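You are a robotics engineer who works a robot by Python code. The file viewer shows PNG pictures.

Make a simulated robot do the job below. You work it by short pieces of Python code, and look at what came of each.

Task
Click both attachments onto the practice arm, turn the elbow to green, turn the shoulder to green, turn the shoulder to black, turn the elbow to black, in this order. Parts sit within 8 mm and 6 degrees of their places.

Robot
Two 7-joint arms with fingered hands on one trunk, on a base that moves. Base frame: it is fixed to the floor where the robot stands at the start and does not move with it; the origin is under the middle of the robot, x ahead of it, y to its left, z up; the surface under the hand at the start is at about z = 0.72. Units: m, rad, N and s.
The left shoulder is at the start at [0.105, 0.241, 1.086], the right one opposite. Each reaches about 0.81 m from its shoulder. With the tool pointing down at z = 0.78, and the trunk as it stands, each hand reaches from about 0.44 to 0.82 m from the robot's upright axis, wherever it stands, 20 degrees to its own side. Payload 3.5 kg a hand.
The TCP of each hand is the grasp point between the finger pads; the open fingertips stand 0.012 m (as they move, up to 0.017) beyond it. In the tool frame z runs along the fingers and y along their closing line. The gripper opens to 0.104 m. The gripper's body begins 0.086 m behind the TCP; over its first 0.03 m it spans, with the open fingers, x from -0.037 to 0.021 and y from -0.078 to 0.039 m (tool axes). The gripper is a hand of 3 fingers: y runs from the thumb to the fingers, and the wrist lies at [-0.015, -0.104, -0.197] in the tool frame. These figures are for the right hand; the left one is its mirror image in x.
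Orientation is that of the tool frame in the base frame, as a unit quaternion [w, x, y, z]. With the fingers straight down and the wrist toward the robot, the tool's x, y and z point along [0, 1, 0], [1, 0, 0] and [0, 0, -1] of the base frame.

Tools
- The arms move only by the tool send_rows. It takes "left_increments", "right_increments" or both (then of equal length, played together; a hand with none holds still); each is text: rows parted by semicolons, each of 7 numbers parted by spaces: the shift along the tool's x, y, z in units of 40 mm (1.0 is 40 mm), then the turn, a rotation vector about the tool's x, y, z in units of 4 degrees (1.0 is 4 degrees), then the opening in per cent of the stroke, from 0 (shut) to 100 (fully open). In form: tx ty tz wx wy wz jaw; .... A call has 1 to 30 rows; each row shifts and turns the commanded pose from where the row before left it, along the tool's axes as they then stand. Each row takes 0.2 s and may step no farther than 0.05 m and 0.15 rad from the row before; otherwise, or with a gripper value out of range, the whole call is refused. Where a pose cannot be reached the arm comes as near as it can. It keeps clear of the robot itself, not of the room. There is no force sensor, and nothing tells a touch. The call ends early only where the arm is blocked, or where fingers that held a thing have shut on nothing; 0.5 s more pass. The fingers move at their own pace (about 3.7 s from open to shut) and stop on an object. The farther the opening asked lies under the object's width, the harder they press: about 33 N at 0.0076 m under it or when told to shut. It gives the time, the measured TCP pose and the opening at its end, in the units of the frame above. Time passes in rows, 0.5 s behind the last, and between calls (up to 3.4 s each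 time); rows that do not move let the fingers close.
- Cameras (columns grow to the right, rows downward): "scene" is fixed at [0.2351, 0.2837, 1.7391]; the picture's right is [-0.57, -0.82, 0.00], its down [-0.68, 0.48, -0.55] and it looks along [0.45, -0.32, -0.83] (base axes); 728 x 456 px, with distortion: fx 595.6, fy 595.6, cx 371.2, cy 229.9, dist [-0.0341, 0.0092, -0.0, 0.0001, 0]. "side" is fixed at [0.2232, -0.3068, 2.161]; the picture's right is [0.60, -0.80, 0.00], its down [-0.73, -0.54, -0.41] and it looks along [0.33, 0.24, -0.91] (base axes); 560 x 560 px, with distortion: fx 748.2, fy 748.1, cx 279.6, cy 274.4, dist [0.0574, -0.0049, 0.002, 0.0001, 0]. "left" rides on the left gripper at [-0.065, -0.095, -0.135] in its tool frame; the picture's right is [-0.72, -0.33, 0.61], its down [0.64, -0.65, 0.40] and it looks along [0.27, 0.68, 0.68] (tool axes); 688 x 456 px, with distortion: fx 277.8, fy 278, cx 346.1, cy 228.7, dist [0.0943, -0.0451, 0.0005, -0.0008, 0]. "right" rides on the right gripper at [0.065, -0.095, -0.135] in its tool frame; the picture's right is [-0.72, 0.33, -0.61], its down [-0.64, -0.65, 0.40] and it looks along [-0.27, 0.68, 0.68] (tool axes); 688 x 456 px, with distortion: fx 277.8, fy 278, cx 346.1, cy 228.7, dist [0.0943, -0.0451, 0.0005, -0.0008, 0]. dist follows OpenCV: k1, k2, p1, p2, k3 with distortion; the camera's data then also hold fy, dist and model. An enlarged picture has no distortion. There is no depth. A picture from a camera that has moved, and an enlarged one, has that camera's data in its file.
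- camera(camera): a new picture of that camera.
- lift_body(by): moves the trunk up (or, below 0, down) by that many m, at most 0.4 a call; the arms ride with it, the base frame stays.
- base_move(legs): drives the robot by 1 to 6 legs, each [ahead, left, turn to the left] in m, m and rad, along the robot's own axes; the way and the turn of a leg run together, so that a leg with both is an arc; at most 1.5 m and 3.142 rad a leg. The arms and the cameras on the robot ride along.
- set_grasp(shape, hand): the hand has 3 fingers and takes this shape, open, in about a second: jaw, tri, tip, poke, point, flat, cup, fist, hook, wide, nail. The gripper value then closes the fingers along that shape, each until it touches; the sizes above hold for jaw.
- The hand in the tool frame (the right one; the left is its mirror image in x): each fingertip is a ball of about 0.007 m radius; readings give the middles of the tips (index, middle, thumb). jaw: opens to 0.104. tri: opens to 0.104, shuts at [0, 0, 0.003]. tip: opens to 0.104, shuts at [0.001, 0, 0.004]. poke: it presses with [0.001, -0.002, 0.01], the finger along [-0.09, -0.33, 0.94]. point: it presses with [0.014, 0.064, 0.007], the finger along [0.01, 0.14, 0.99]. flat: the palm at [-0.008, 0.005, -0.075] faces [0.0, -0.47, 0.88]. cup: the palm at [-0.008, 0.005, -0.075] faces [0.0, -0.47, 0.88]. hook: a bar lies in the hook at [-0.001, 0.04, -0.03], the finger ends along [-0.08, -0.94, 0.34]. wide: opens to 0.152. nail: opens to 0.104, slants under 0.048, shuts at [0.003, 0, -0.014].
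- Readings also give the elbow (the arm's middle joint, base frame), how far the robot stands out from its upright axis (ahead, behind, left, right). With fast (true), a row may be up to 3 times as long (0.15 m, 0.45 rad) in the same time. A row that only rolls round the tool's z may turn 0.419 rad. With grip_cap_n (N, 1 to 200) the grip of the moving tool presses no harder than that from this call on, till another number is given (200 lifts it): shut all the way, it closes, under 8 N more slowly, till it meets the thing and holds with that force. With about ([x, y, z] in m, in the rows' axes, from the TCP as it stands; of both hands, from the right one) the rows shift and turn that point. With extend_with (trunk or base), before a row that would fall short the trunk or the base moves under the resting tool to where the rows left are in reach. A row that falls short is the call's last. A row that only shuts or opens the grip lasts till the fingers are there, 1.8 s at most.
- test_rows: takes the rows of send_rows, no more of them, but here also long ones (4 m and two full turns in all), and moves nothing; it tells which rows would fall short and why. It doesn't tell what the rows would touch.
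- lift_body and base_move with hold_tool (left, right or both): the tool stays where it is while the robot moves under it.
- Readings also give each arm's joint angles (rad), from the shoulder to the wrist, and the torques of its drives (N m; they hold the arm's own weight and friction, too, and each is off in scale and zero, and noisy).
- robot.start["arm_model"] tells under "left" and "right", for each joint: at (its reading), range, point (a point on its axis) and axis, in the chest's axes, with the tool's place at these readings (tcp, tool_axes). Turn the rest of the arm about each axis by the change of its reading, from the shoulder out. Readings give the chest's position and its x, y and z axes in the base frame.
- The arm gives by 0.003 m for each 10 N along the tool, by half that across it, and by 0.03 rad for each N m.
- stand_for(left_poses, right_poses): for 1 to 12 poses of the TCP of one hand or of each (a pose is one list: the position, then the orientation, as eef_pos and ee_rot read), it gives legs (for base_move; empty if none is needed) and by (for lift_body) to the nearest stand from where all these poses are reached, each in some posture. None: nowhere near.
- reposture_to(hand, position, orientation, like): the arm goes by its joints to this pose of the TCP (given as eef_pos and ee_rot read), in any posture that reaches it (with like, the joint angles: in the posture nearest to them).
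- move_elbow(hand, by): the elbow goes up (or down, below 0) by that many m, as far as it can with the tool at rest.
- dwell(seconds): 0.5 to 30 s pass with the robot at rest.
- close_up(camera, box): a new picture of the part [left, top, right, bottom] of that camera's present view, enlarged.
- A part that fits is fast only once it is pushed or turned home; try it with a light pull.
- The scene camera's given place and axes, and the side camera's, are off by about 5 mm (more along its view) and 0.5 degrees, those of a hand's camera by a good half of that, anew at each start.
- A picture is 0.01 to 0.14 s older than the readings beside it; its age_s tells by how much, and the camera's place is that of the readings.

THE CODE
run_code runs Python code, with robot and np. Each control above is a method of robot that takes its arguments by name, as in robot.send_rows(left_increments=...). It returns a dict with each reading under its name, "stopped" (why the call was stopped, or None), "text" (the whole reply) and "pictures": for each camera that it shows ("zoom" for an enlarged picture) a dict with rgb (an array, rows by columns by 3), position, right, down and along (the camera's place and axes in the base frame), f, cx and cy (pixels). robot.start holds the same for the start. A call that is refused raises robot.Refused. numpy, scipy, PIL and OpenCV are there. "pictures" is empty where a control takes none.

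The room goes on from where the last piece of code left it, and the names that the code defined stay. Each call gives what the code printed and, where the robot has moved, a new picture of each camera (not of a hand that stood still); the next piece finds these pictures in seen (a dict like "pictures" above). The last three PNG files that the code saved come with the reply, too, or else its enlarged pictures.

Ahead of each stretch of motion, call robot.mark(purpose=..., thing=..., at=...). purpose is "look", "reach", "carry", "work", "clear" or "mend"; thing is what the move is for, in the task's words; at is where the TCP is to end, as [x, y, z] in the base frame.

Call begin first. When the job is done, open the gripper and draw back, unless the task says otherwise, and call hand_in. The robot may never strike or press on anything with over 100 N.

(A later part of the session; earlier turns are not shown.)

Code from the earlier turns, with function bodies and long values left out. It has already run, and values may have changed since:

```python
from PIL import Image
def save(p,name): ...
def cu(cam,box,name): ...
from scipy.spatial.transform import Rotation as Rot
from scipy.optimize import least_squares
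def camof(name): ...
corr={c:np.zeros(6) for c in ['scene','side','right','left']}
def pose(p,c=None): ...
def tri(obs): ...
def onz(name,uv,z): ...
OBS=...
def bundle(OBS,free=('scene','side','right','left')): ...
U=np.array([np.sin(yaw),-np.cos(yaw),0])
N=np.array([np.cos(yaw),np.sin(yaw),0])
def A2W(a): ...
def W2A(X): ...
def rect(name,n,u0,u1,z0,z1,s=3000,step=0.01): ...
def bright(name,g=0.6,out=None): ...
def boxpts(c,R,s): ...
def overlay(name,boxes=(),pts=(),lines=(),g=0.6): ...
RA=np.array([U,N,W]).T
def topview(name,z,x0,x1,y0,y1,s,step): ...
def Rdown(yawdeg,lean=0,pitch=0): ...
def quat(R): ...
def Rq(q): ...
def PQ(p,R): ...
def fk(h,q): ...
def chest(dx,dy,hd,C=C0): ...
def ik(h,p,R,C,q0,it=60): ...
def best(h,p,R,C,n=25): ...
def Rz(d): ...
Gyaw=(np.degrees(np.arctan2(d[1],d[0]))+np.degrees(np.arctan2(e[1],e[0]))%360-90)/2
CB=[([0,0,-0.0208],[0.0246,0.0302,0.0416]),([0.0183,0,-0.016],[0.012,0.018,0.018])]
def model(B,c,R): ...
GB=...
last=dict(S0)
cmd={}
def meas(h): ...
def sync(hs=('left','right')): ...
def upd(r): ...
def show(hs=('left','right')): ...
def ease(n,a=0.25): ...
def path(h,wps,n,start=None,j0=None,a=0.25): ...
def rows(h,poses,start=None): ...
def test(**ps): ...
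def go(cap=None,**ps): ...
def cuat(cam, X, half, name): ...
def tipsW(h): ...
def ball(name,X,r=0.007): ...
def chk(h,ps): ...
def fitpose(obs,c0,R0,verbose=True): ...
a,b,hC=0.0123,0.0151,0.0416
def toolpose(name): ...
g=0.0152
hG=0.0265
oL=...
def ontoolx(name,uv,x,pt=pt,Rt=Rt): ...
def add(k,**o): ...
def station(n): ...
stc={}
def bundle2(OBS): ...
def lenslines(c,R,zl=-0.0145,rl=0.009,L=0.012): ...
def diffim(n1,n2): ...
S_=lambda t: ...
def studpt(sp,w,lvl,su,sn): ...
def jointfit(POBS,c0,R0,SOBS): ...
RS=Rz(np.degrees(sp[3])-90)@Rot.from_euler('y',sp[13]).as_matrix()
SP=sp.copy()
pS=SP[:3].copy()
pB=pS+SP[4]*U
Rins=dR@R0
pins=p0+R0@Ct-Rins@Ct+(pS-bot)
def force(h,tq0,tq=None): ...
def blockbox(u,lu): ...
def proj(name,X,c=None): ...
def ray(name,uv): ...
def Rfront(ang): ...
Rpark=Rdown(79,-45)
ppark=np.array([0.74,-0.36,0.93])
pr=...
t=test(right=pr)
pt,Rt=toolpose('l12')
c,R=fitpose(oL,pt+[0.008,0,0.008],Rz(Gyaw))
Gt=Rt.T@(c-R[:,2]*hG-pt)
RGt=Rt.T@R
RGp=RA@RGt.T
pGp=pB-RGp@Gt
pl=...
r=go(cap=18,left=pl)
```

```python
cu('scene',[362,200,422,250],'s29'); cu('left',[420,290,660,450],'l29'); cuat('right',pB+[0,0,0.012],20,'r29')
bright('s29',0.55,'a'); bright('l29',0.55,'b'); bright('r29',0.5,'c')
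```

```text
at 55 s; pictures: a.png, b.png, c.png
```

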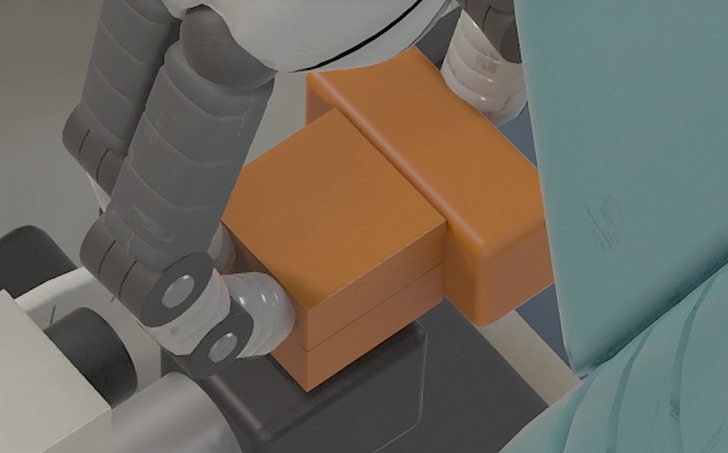

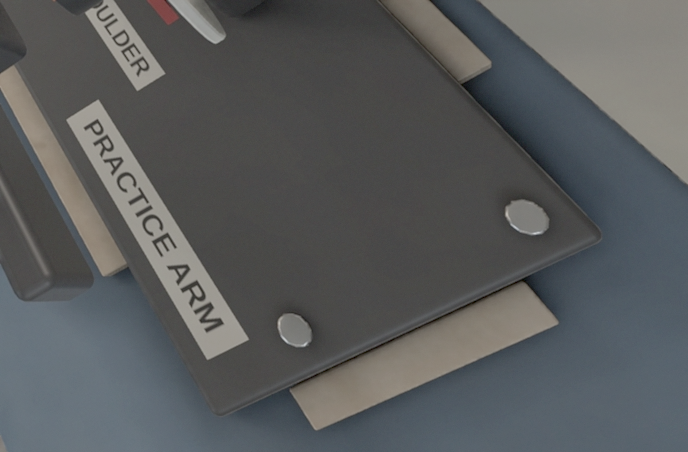

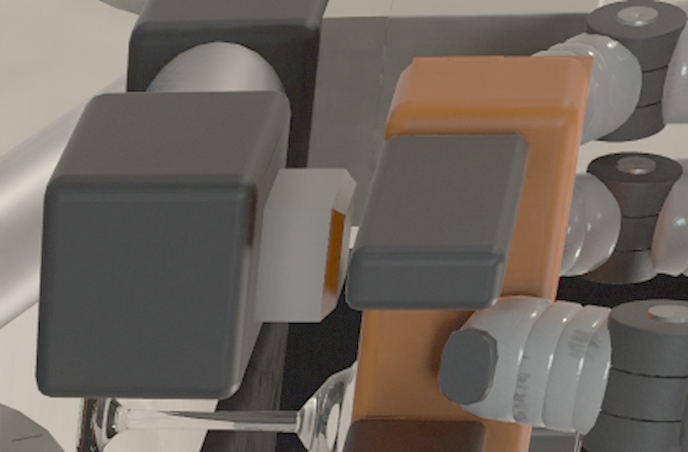

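```python
K={}
for k,o in {
'PA_TL':dict(l8=(431,407),l3=(489,427),s1=(488,275),d1=(317,406),d4=(294,544)),
'PA_BL':dict(l8=(498,446),s1=(503,293),d1=(308,422),l1=(485,266)),
'PA_TR':dict(s4=(702,340),s1=(593,207),l1=(585,163)),
'SH_TR':dict(d4=(359,479),l3=(440,382),s1=(467,243)),
'SH_BR':dict(d4=(340,513),l3=(465,399),l8=(383,358),s1=(479,257)),
'BL_TL':dict(s1=(309,375),l1=(303,371),d1=(184,299)),
'BL_BL':dict(s1=(336,408),l1=(329,394),d1=(160,332),r1=(172,296)),
'BL_BR':dict(d4=(89,472),r2=(81,444),s1=(423,349),l1=(409,329)),
'scr2':OBS['scr2'],
}.items(): K[k],e=tri(o); print(k,W2A(K[k]),e)
KOBS=[('l28',K['PA_TL'],(611,327)),('l28',K['PA_BL'],(572,351)),('l29',K['PA_TL'],(98,100)),('l29',K['PA_BL'],(66,120)),('l29',K['PA_TR'],(249,339)),('l29',K['SH_TR'],(165,73)),('l29',K['SH_BR'],(137,91)),
('l28',K['BL_TL'],(444,26)),('l28',K['BL_BL'],(399,63)),('l28',K['BL_BR'],(483,192)),('l29',K['scr2'],(295,330))]
KOBS+=[('r29',studpt(SP,'B','o',-1,-1),(345,168)),('r29',studpt(SP,'B','o',1,1),(321,322)),('r29',studpt(SP,'B','t',-1,-1),(355,182)),
('r28',pS+RA@[-a,-b,hC],(468,68)),('r28',pS+RA@[a,-b,0],(304,102))]
def fit2(POBS,KOBS,c0,R0,ksig=2.0):
    sts=sorted({station(o[0]) for o in POBS+KOBS if o[0][0] in 'rl'}); ss=np.array([.0015]*3+[.003]*3)
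    def f(x):
        c=x[:3]; R=Rot.from_rotvec(x[3:6]).as_matrix()@R0; sc=x[6:].reshape(-1,6)
        def cc(n): return corr[camof(n)]+(0 if n[0] in 'sd' else sc[sts.index(station(n))])
        r=[(sc/ss).ravel()]
        for n,X,uv in KOBS: r.append((proj(n,X,cc(n))-uv)/ksig)
        for n,m,uv in POBS: r.append(proj(n,c+R@np.array(m),cc(n))-uv)
        return np.concatenate(r)
    s=least_squares(f,np.r_[c0,0,0,0,np.zeros(6*len(sts))],x_scale=0.002,loss='soft_l1',f_scale=1.5)
    print('res',s.fun[6*len(sts):].round(1)); print('sd',np.sqrt(np.diag(np.linalg.inv(s.jac.T@s.jac)))[:6]*[1e3,1e3,1e3,57,57,57])
    new={st:s.x[6+6*i:12+6*i] for i,st in enumerate(sts)}; print(list(new.values()))
    return s.x[:3],Rot.from_rotvec(s.x[3:6]).as_matrix()@R0,new
PO=[('s29',[g,g,0],(335,107)),('s29',[g,-g,0],(446,220)),('s29',[-g,-g,0],(307,309)),('s29',[-g,-g,-hG],(307,392)),('s29',[g,-g,-hG],(443,300)),
('l28',[-g,g,0],(248,52)),('l28',[-g,-g,0],(135,148)),('l28',[g,g,0],(309,184)),('l28',[-g,g,-hG],(325,96)),
('r29',[-g,-g,-hG],(414,57)),('r29',[-g,-g,0],(594,56))]
c,R,new=fit2(PO,KOBS,pB+[0,0,0.045],RA); stc.update(new)
print('bottom rel stud (u,n,z) mm',1000*RS.T@(c-R[:,2]*hG-pB),'rot deg',np.degrees(Rot.from_matrix(RS.T@R).as_rotvec()))
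Image.fromarray(np.hstack([overlay(n,model(GB,c,R)+[boxpts(pB+[0,0,0.00485],RA,np.array([0.0158,0.0158,0.0097]))])[:452] for n in['r28','d28']])).save('a.png')
```

```text
PA_TL [ 0.0361 -0.0066  0.7511] [0.6, 0.3, 0.9, 0.9, 0.9]
PA_BL [ 0.0363 -0.0215  0.7495] [0.8, 0.6, 0.8, 0.6]
PA_TR [ 0.1263 -0.0074  0.7509] [0.8, 0.5, 1.2]
SH_TR [0.0414 0.0226 0.7493] [0.0, 0.6, 0.6]
SH_BR [0.0419 0.0105 0.747 ] [0.5, 0.5, 0.7, 0.4]
BL_TL [-0.0988  0.0087  0.7444] [1.0, 1.4, 1.3]
BL_BL [-0.0986 -0.0226  0.7475] [1.3, 1.4, 1.3, 0.7]
BL_BR [-0.0287 -0.0217  0.7472] [0.1, 0.2, 0.2, 0.3]
scr2 [0.1282 0.0083 0.7541] [0.3, 0.2, 0.2, 0.2]
res [-1.2 -0.7  0.8 -0.4 -0.8 -0.5  1.1 -0.5 -1.   1.1  0.8 -0.1  3.1  0.1  8.9 -2.6  1.1  0.5 -0.3  1.7 -1.8 -1.5  0.   0.2 -0.6 -1.1  0.8 -0.1  0.4  0.2 -0.6
  0.2  1.   0.8 -1.6 -1.1  0.8 -0.6  0.2 -0.7 -2.4  3.   0.1  0.5 -0.9  0.2 -0.3 -1.5  0.7  2.7 -2.   0.6  1.7 -0.4]
sd [0.1404 0.1558 0.2257 0.3669 0.3024 0.2559]
[array([-0.0034,  0.0021,  0.0041,  0.0028,  0.0041, -0.    ]), array([-0.0004, -0.0004, -0.0008,  0.001 ,  0.0001, -0.001 ])]
bottom rel stud (u,n,z) mm [ 1.4185 -5.8656 17.3788] rot deg [-0.6659 -0.5308  0.5843]
at 55 s; pictures: a.png
```

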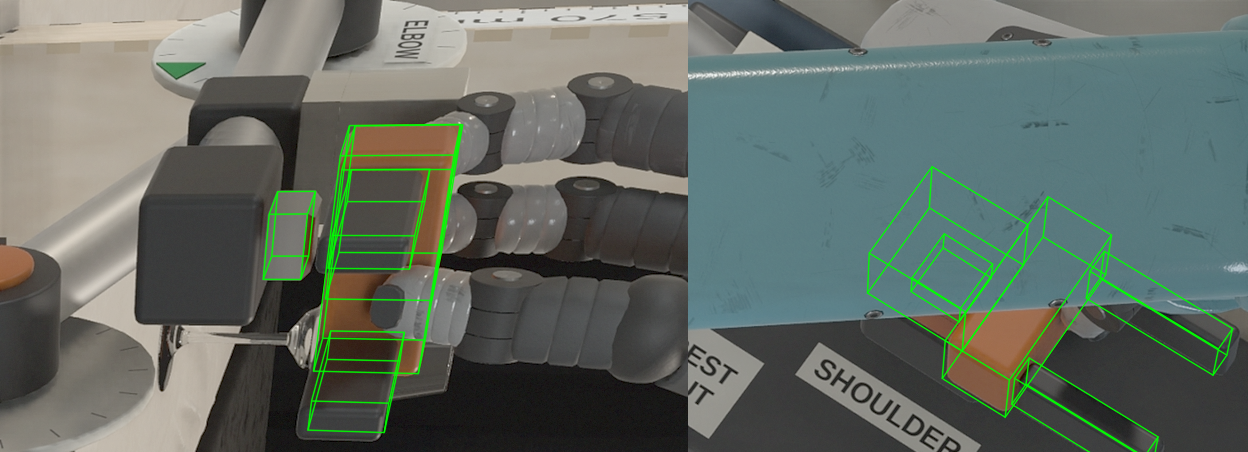

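```python
dR=Rot.from_rotvec(0.8*Rot.from_matrix(RS@R.T).as_rotvec()).as_matrix(); bot=c-R[:,2]*hG
p0,R0=cmd['left']; RinsG=dR@R0; pinsG=p0+R0@Gt-RinsG@Gt+(pB-bot)
pl=path('left',[(pinsG+[0,0,0.0135],RinsG,0)],4)
r=go(left=pl)
cu('left',[300,230,450,360],'l30'); cu('scene',[362,200,422,250],'s30'); cuat('right',pB+[0,0,0.012],20,'r30')
bx=model(GB[:1],pB+[0,0,0.0135+hG],RS)+[boxpts(pB+[0,0,0.00485],RA,np.array([0.0158,0.0158,0.0097]))]
stc[station('r30')]=stc[station('r29')]; stc[station('l30')]=stc[station('l28')]
Image.fromarray(np.hstack([overlay('s30',bx)[:452],overlay('s30')[:452]])).save('a.png')
Image.fromarray(np.hstack([overlay('r30',bx)[:452],overlay('r30')[:452]])).save('b.png')
Image.fromarray(np.hstack([overlay('l30',bx,pts=list(K.values()))[:452],overlay('l30')[:452]])).save('c.png')
```

```text
t 55.7 stopped None chest [0.1503, -0.2394, 1.0903]
left [ 0.6767 -0.0486  0.9545] err mm [ 0.9 -0.7 -0.1] deg [0.25 0.25 0.15] w 0.0434 
  q [2.22, 0.168, -2.101, 1.103, 1.726, -1.852, 2.384] tq [15.5, 0.22, 3.87, -3.49, -0.41, -0.39, -0.06] elbow [0.4528, 0.0287, 1.1892] 
  tips [[-0.0061, 0.029, 0.0035], [0.011, 0.0301, 0.0043], [0.0002, -0.0306, 0.0035]]
at 56 s; pictures: scene, left, side, a.png, b.png, c.png
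```

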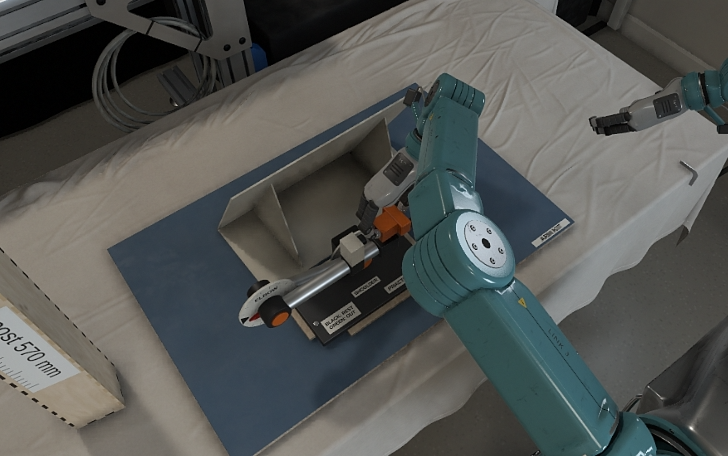

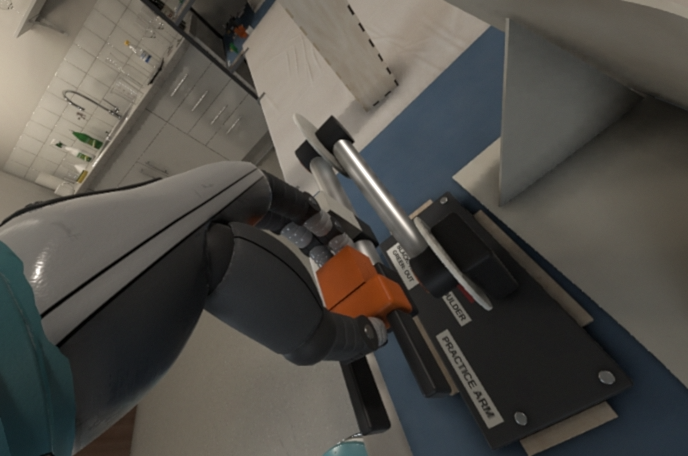

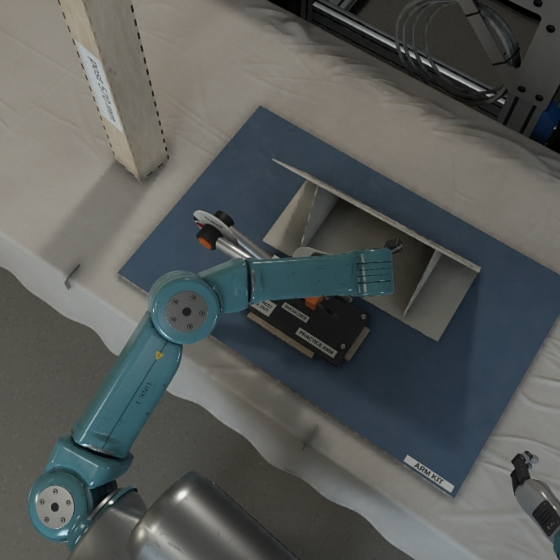

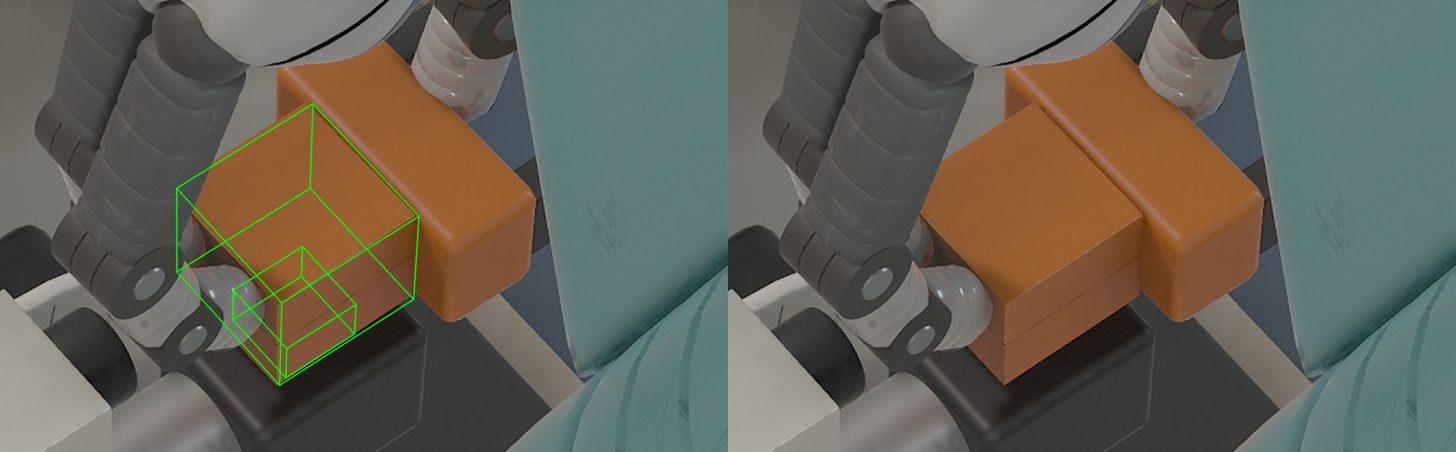

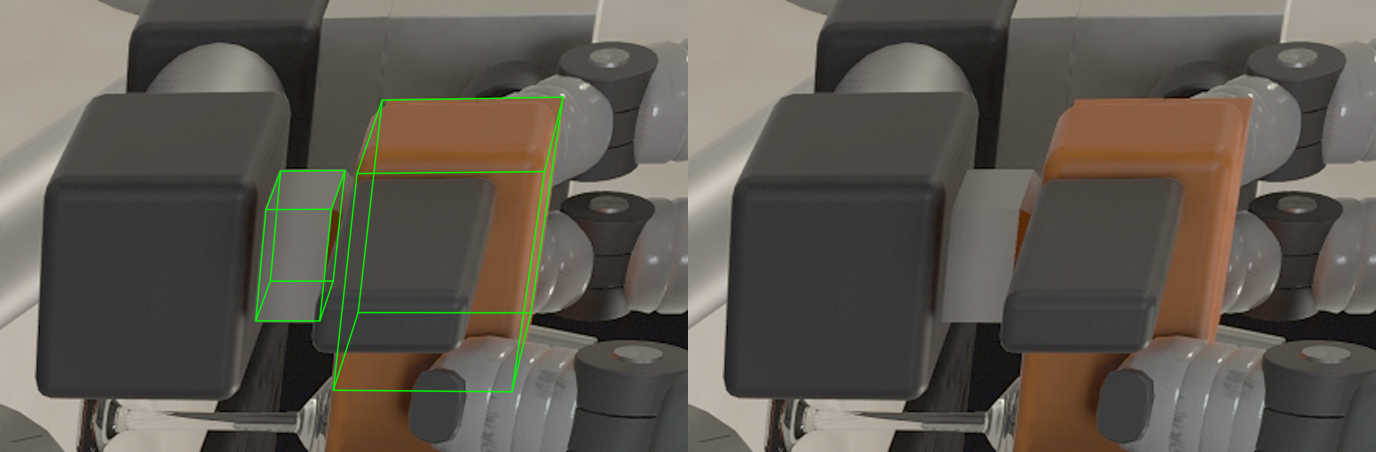

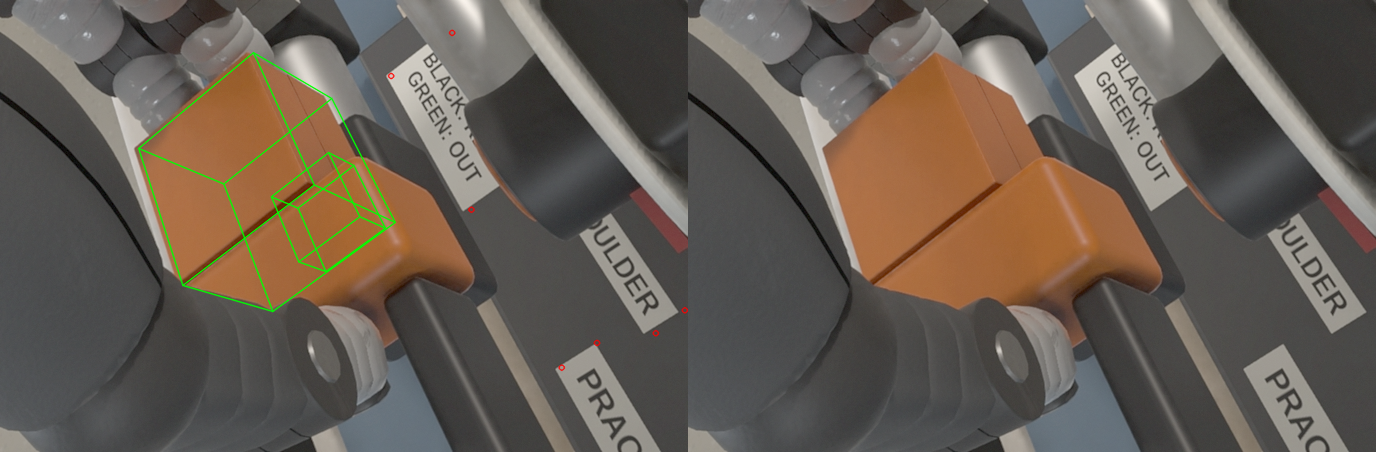

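```python
tqL0=last['left_joint torques']
pinsG=pinsG+0.0007*U-0.0003*N
pl=path('left',[(pinsG+[0,0,0.012],RinsG,0),(pinsG+[0,0,0.004],RinsG,0)],6)
r=go(left=pl); print(force('left',tqL0))
cu('left',[300,230,450,360],'l31'); cu('scene',[342,200,422,260],'s31'); cuat('right',pB+[0,0,0.012],20,'r31')
Image.fromarray(diffim('l30','l31')).save('a.png'); bright('s31',0.55,'b'); bright('r31',0.55,'c')
```

```text
t 57.0 stopped None chest [0.15, -0.2398, 1.0903]
left [ 0.6761 -0.0482  0.9471] err mm [0.5 0.4 2. ] deg [0.24 0.36 0.03] w 0.0434 
  q [2.206, 0.168, -2.103, 1.11, 1.719, -1.843, 2.396] tq [14.27, 0.74, 2.99, -3.53, -0.54, -0.41, -0.02] elbow [0.4556, 0.0277, 1.186] 
  tips [[-0.0061, 0.029, 0.0035], [0.011, 0.0301, 0.0043], [0.0002, -0.0306, 0.0035]]
[ 0.4622  1.7361 -2.4378]
at 57 s; pictures: scene, left, side, a.png, b.png, c.png
```

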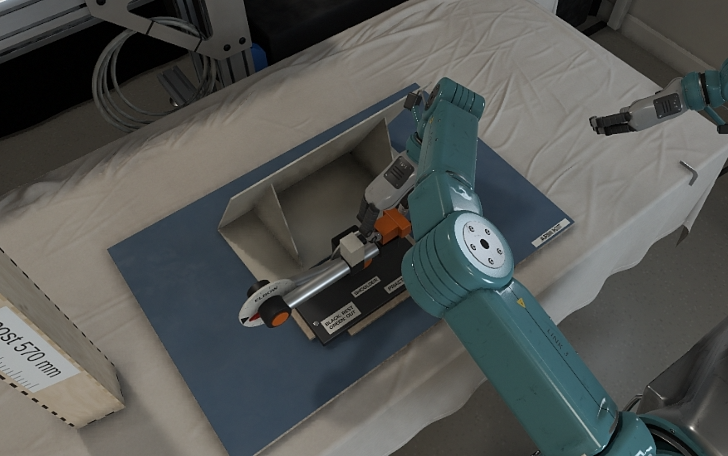

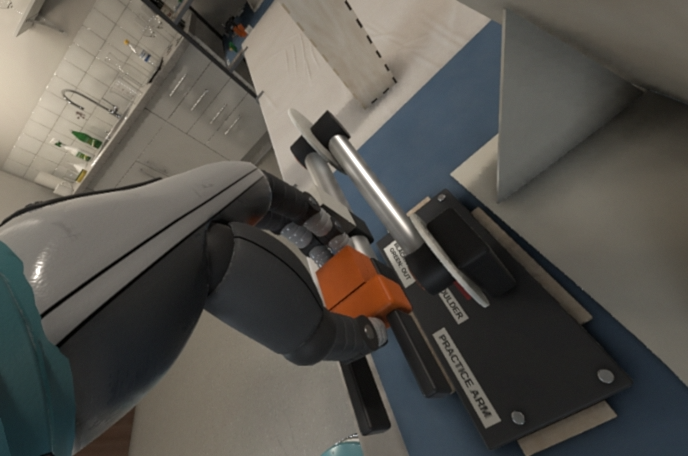

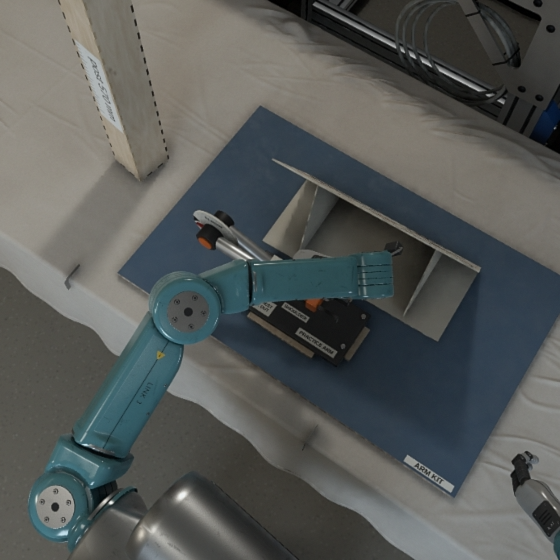

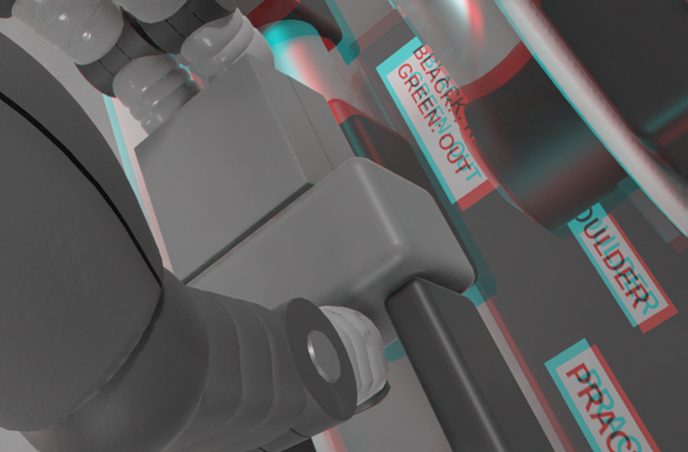

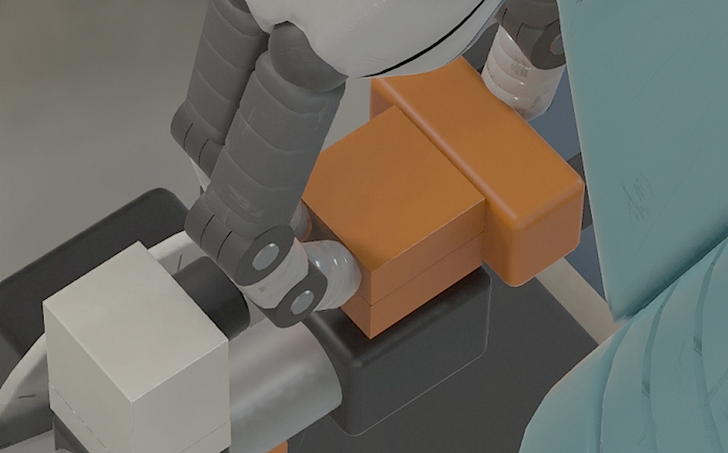

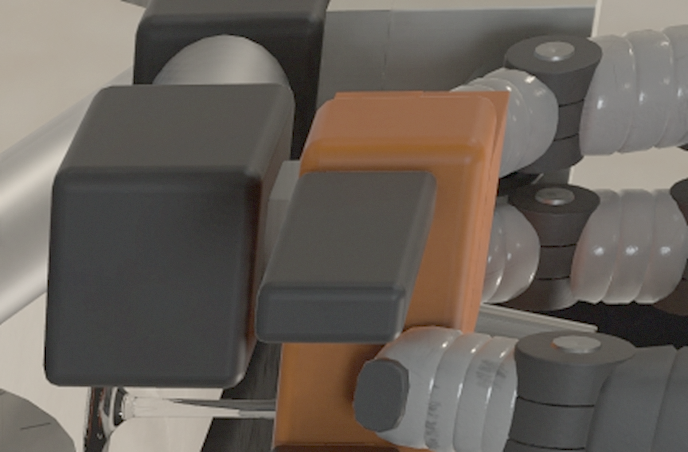

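```python
robot.mark(purpose='work',thing='gripper attachment',at=[float(v) for v in pinsG])
pl=path('left',[(pinsG+[0,0,-0.006],RinsG,0)],7); pl+=[pl[-1]]
r=go(left=pl); print(force('left',tqL0))
cu('left',[300,230,450,360],'l32'); cu('scene',[342,200,422,260],'s32'); cuat('right',pB+[0,0,0.012],20,'r32')
Image.fromarray(diffim('l31','l32')).save('a.png'); Image.fromarray(overlay('s32',model(GB[:1],pB+[0,0,hG],RS)+model(CB[:1],pS+[0,0,hC],RS))).save('b.png'); bright('r32',0.55,'c')
```

```text
t 58.7 stopped None chest [0.1497, -0.2405, 1.09]
left [ 0.6744 -0.0499  0.9412] err mm [-1.2 -1.3  6.1] deg [1.28 0.17 0.26] w 0.0436 
  q [2.192, 0.157, -2.107, 1.108, 1.707, -1.845, 2.409] tq [9.59, 1.62, 1.74, -2.46, 0.3, 0.27, -0.15] elbow [0.4569, 0.0233, 1.1831] 
  tips [[-0.0061, 0.029, 0.0035], [0.011, 0.0301, 0.0043], [0.0002, -0.0306, 0.0035]]
[  0.3058   1.9929 -12.2981]
at 59 s; pictures: scene, left, side, a.png, b.png, c.png
```

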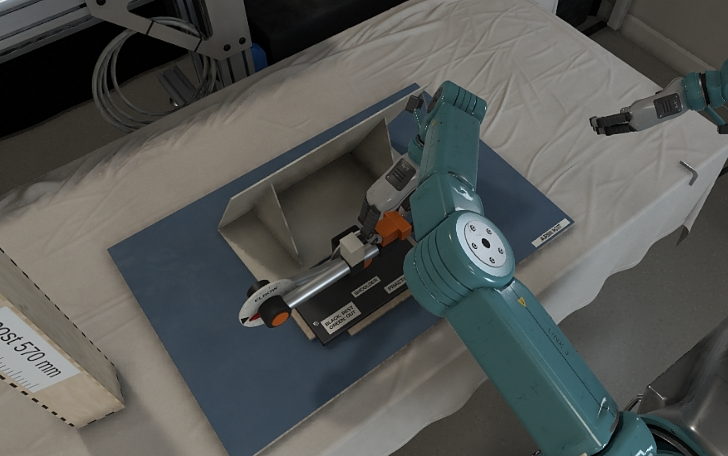

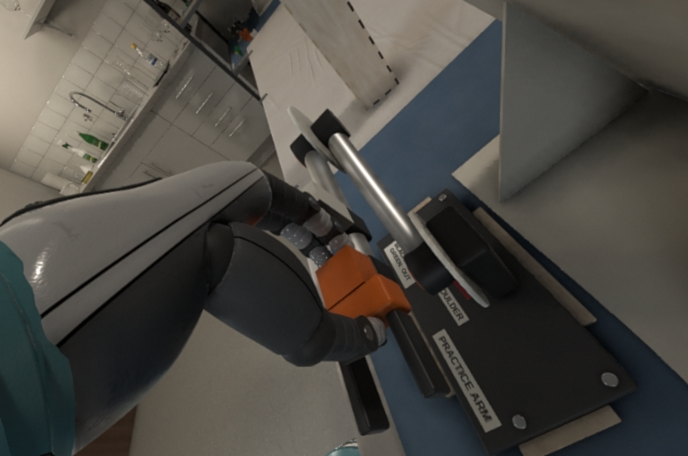

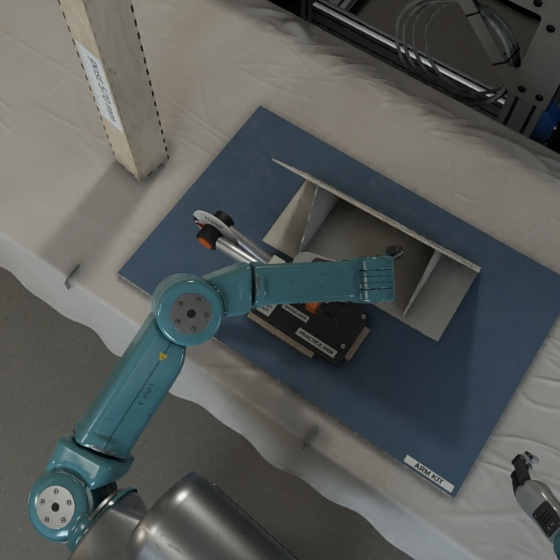

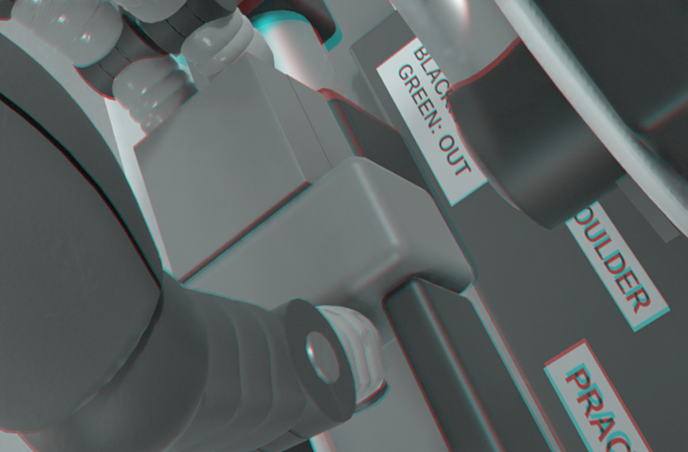

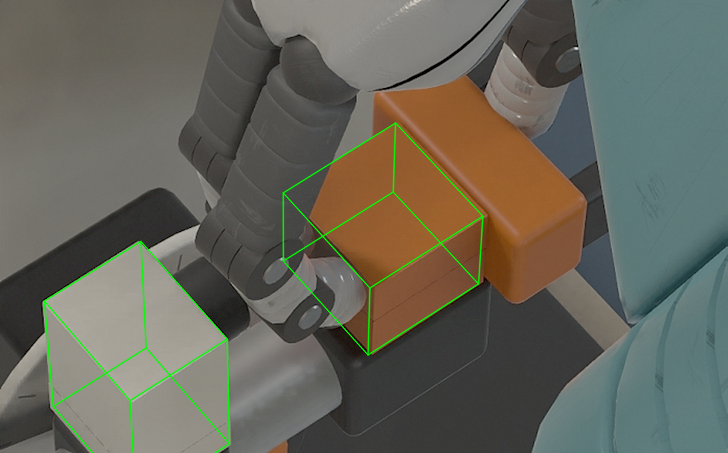

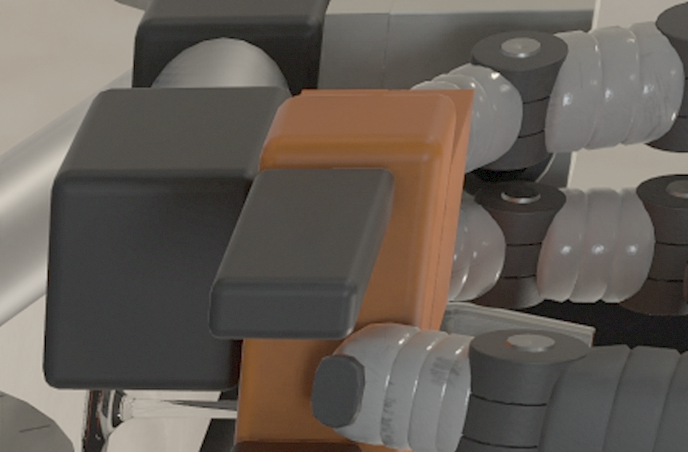

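```python
pl=path('left',[(pinsG+[0,0,0.0035],RinsG,0)],6)
r=go(left=pl); print(force('left',tqL0))
cu('scene',[342,200,422,260],'s33'); cuat('right',pB+[0,0,0.012],20,'r33')
Image.fromarray(diffim('s32','s33')).save('b.png'); bright('r33',0.55,'c'); bright('s33')
```

```text
t 60.3 stopped None chest [0.1513, -0.2396, 1.0892]
left [ 0.6746 -0.0491  0.9448] err mm [-1.  -0.5  0.2] deg [0.25 0.14 0.15] w 0.0433 
  q [2.203, 0.173, -2.096, 1.122, 1.712, -1.845, 2.407] tq [16.08, 1.74, 3.65, -3.58, -0.63, -0.66, -0.09] elbow [0.4549, 0.0272, 1.1869] 
  tips [[-0.0061, 0.029, 0.0035], [0.011, 0.0301, 0.0043], [0.0002, -0.0306, 0.0035]]
[-0.1584  1.5832  0.7741]
at 60 s; pictures: scene, left, side, b.png, c.png, s33.png
```

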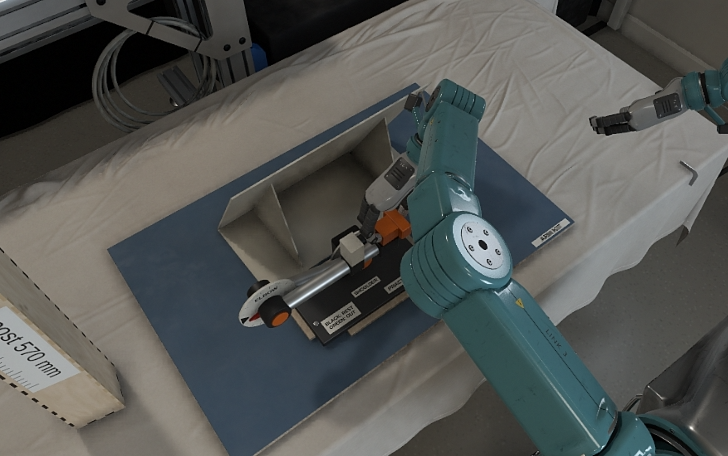

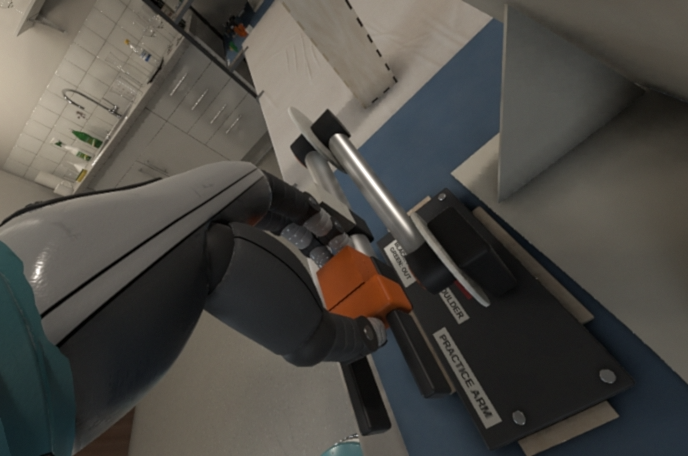

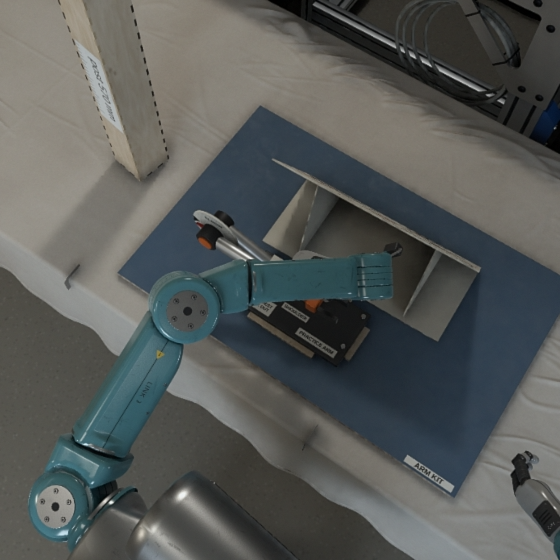

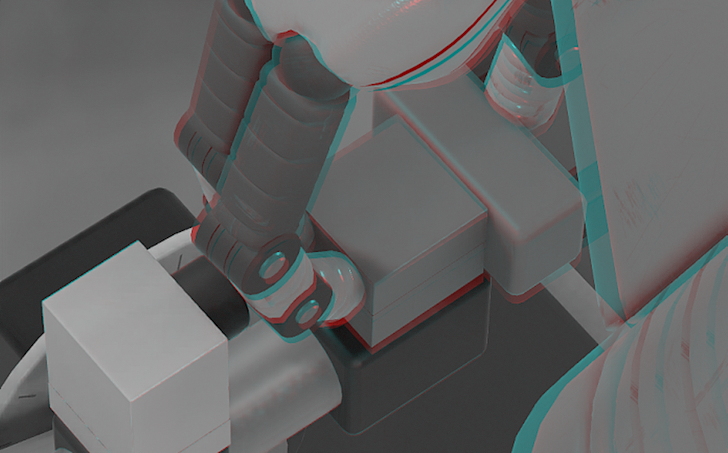

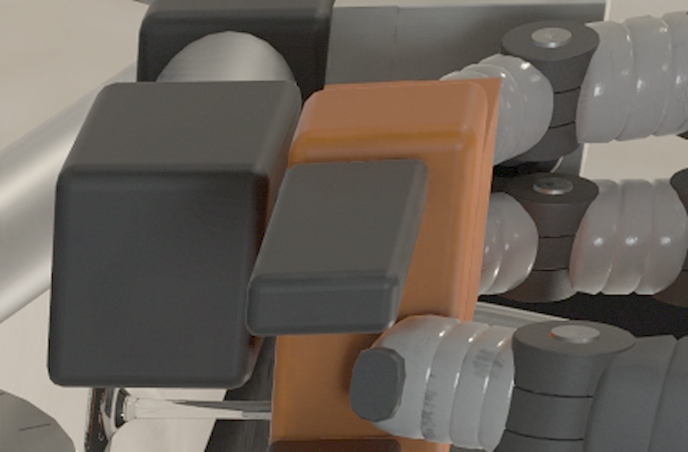

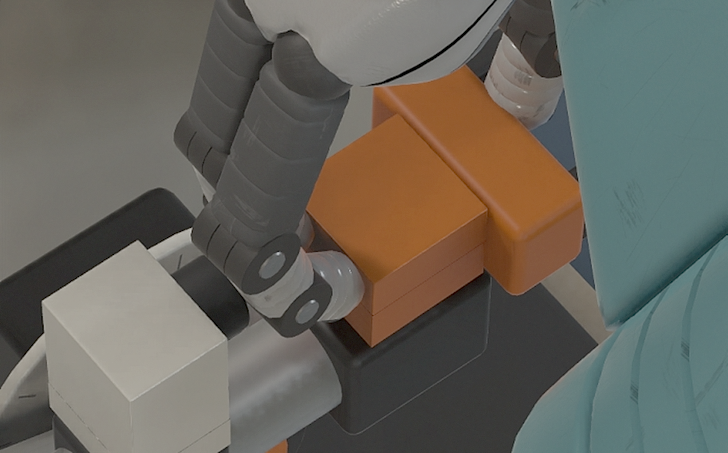

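```python
Rpress=Rot.from_rotvec(np.radians(-1.5)*N).as_matrix()@RinsG
pl=path('left',[(pinsG+[0,0,0.0135],RinsG,0)],4)
pl+=path('left',[(pinsG,RinsG,0),(pinsG+[0,0,-0.011],Rpress,0)],12,start=pl[-1][:2],a=0.15); pl+=[pl[-1]]
r=go(cap=26,left=pl); print(force('left',tqL0))
cu('left',[300,230,450,360],'l34'); cu('scene',[342,200,422,260],'s34'); cuat('right',pB+[0,0,0.012],20,'r34')
Image.fromarray(diffim('l31','l34')).save('a.png'); Image.fromarray(diffim('s32','s34')).save('b.png'); bright('r34',0.55,'c')
```

```text
t 63.7 stopped None chest [0.1493, -0.2403, 1.0907]
left [ 0.6749 -0.0487  0.9418] err mm [-0.7 -0.1 11.7] deg [ 2.22 -0.13  0.39] w 0.0417 
  q [2.194, 0.166, -2.112, 1.117, 1.712, -1.831, 2.412] tq [4.79, 2.98, 0.44, -0.97, 1.15, 1.27, -0.26] elbow [0.4567, 0.0244, 1.1838] 
  tips [[-0.0061, 0.029, 0.0035], [0.0108, 0.0286, 0.0039], [0.0002, -0.0306, 0.0035]]
[  1.2229   1.654  -23.3388]
at 64 s; pictures: scene, left, side, a.png, b.png, c.png
```

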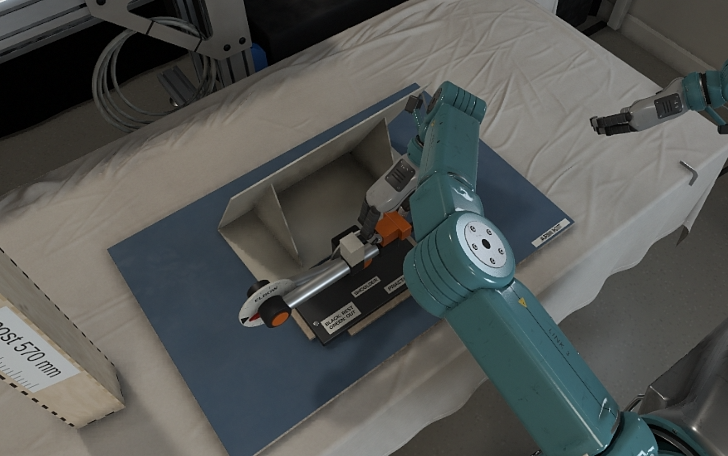

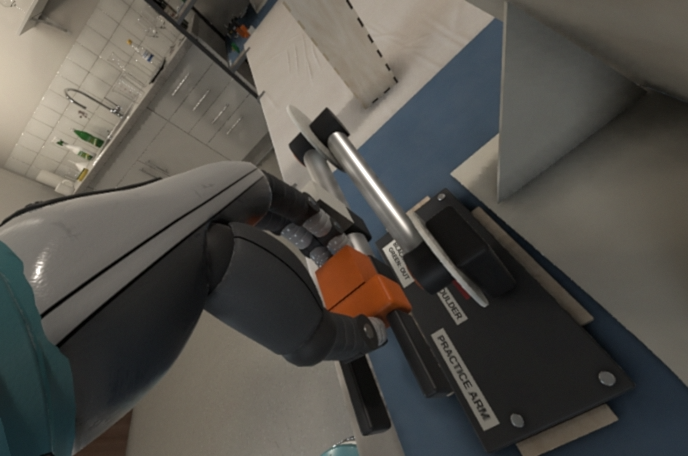

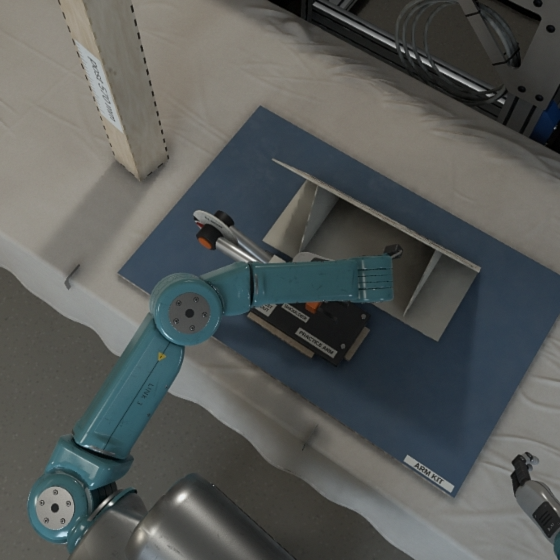

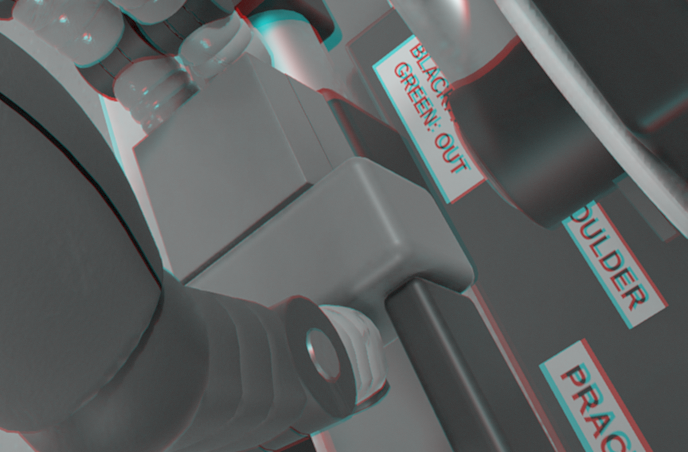

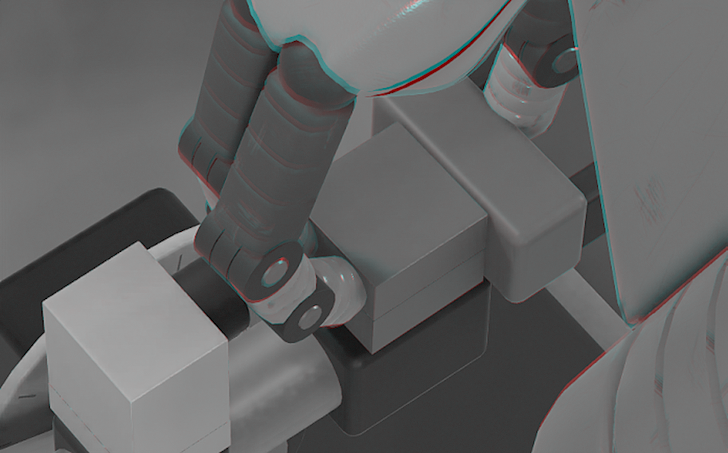

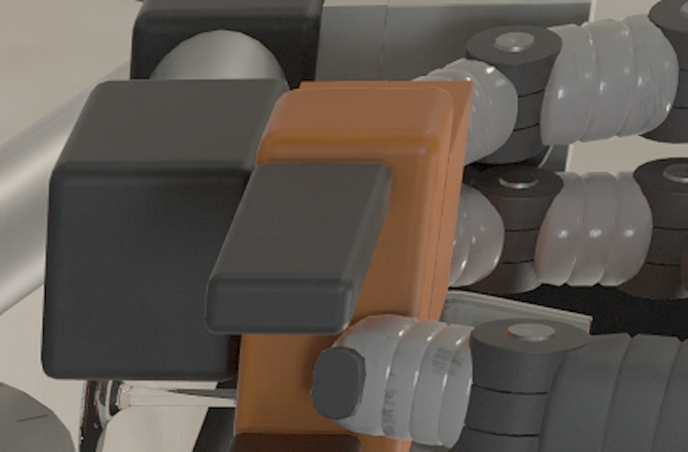

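```python
pl=path('left',[(pinsG,RinsG,0),(pinsG+[0,0,0.0035],RinsG,0)],7)
r=go(left=pl); print(force('left',tqL0))
cu('scene',[342,200,422,260],'s35'); cuat('right',pB+[0,0,0.012],20,'r35')
Image.fromarray(diffim('s34','s35')).save('b.png'); bright('r35',0.55,'c'); bright('s35')
```

```text
t 65.6 stopped None chest [0.1505, -0.2399, 1.0896]
left [ 0.6757 -0.0479  0.9447] err mm [0.1 0.7 0.1] deg [ 0.26 -0.09  0.38] w 0.0412 
  q [2.203, 0.173, -2.103, 1.124, 1.716, -1.836, 2.414] tq [18.07, 1.59, 4.27, -3.79, -1.04, -0.4, -0.09] elbow [0.4563, 0.0268, 1.1867] 
  tips [[-0.0054, 0.0288, 0.0039], [0.0108, 0.0286, 0.0039], [0.0002, -0.0306, 0.0035]]
[1.7344 0.5661 3.7794]
at 66 s; pictures: scene, side, b.png, c.png, s35.png
```

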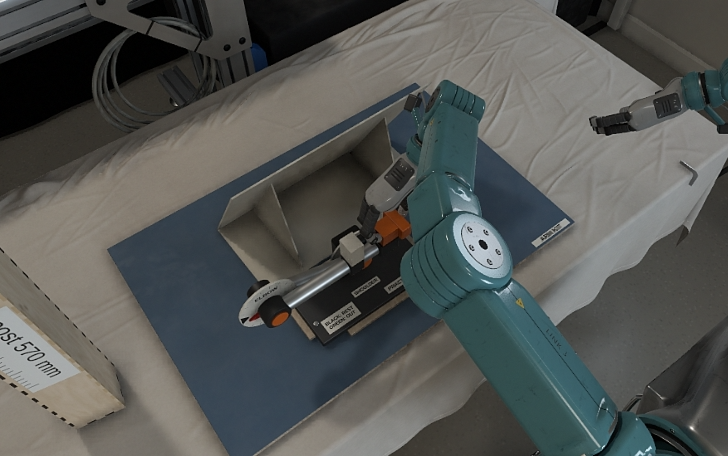

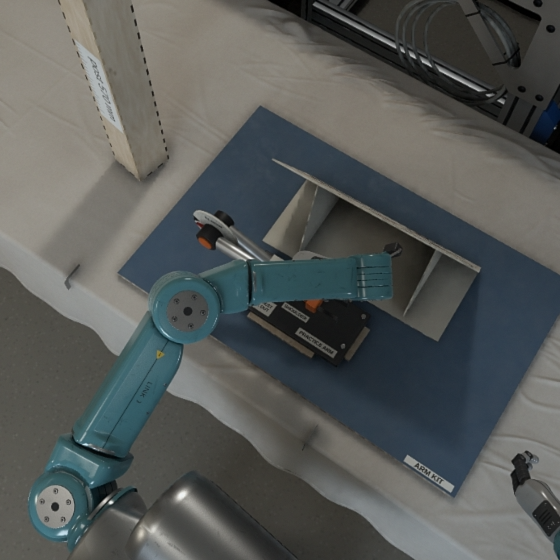

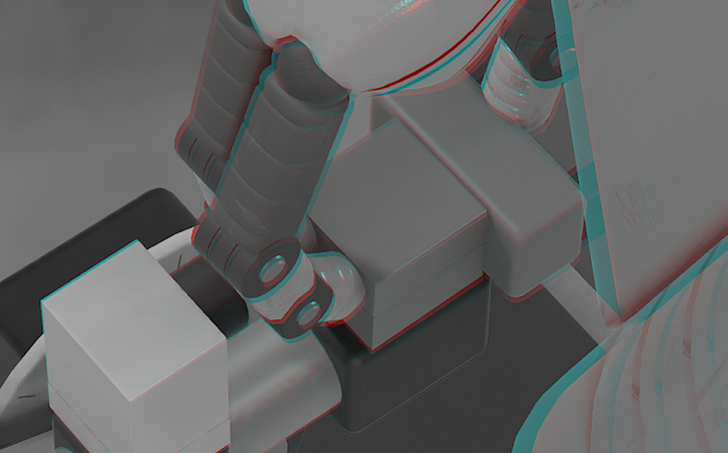

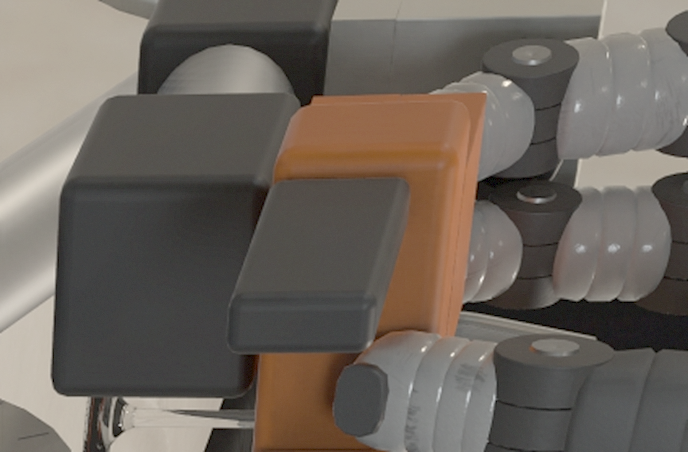

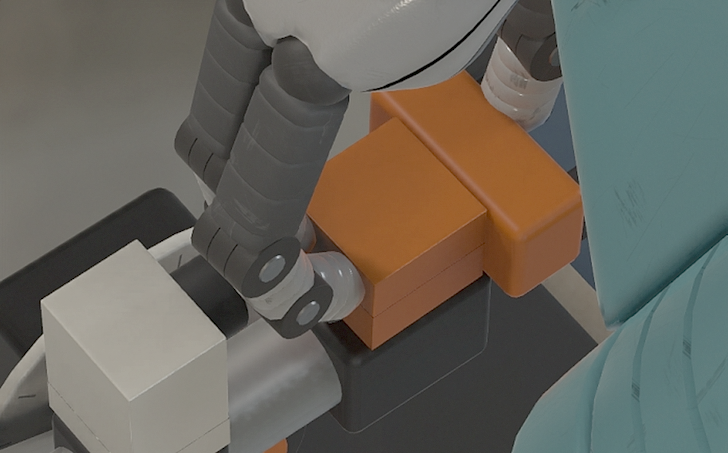

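```python
cu('left',[345,235,425,300],'l35')
pl=path('left',[(pinsG+[0,0,0.0065],RinsG,0)],3)
r=go(left=pl); print(force('left',tqL0))
cu('scene',[342,200,422,260],'s36'); cuat('right',pB+[0,0,0.012],20,'r36'); cu('left',[345,235,425,300],'l36')
Image.fromarray(diffim('l35','l36')).save('a.png'); Image.fromarray(diffim('s35','s36')).save('b.png'); bright('r36',0.55,'c')
```

```text
t 66.3 stopped None chest [0.1504, -0.24, 1.0897]
left [ 0.6749 -0.0471  0.9479] err mm [-0.7  1.5  0.3] deg [ 0.03 -0.21  0.27] w 0.0413 
  q [2.208, 0.176, -2.098, 1.122, 1.716, -1.84, 2.407] tq [16.3, 1.83, 3.65, -3.73, -0.71, -0.51, -0.06] elbow [0.4556, 0.0288, 1.1903] 
  tips [[-0.0054, 0.0288, 0.0039], [0.0108, 0.0286, 0.0039], [0.0002, -0.0306, 0.0035]]
[0.5808 1.4033 0.8144]
at 66 s; pictures: scene, left, side, a.png, b.png, c.png
```

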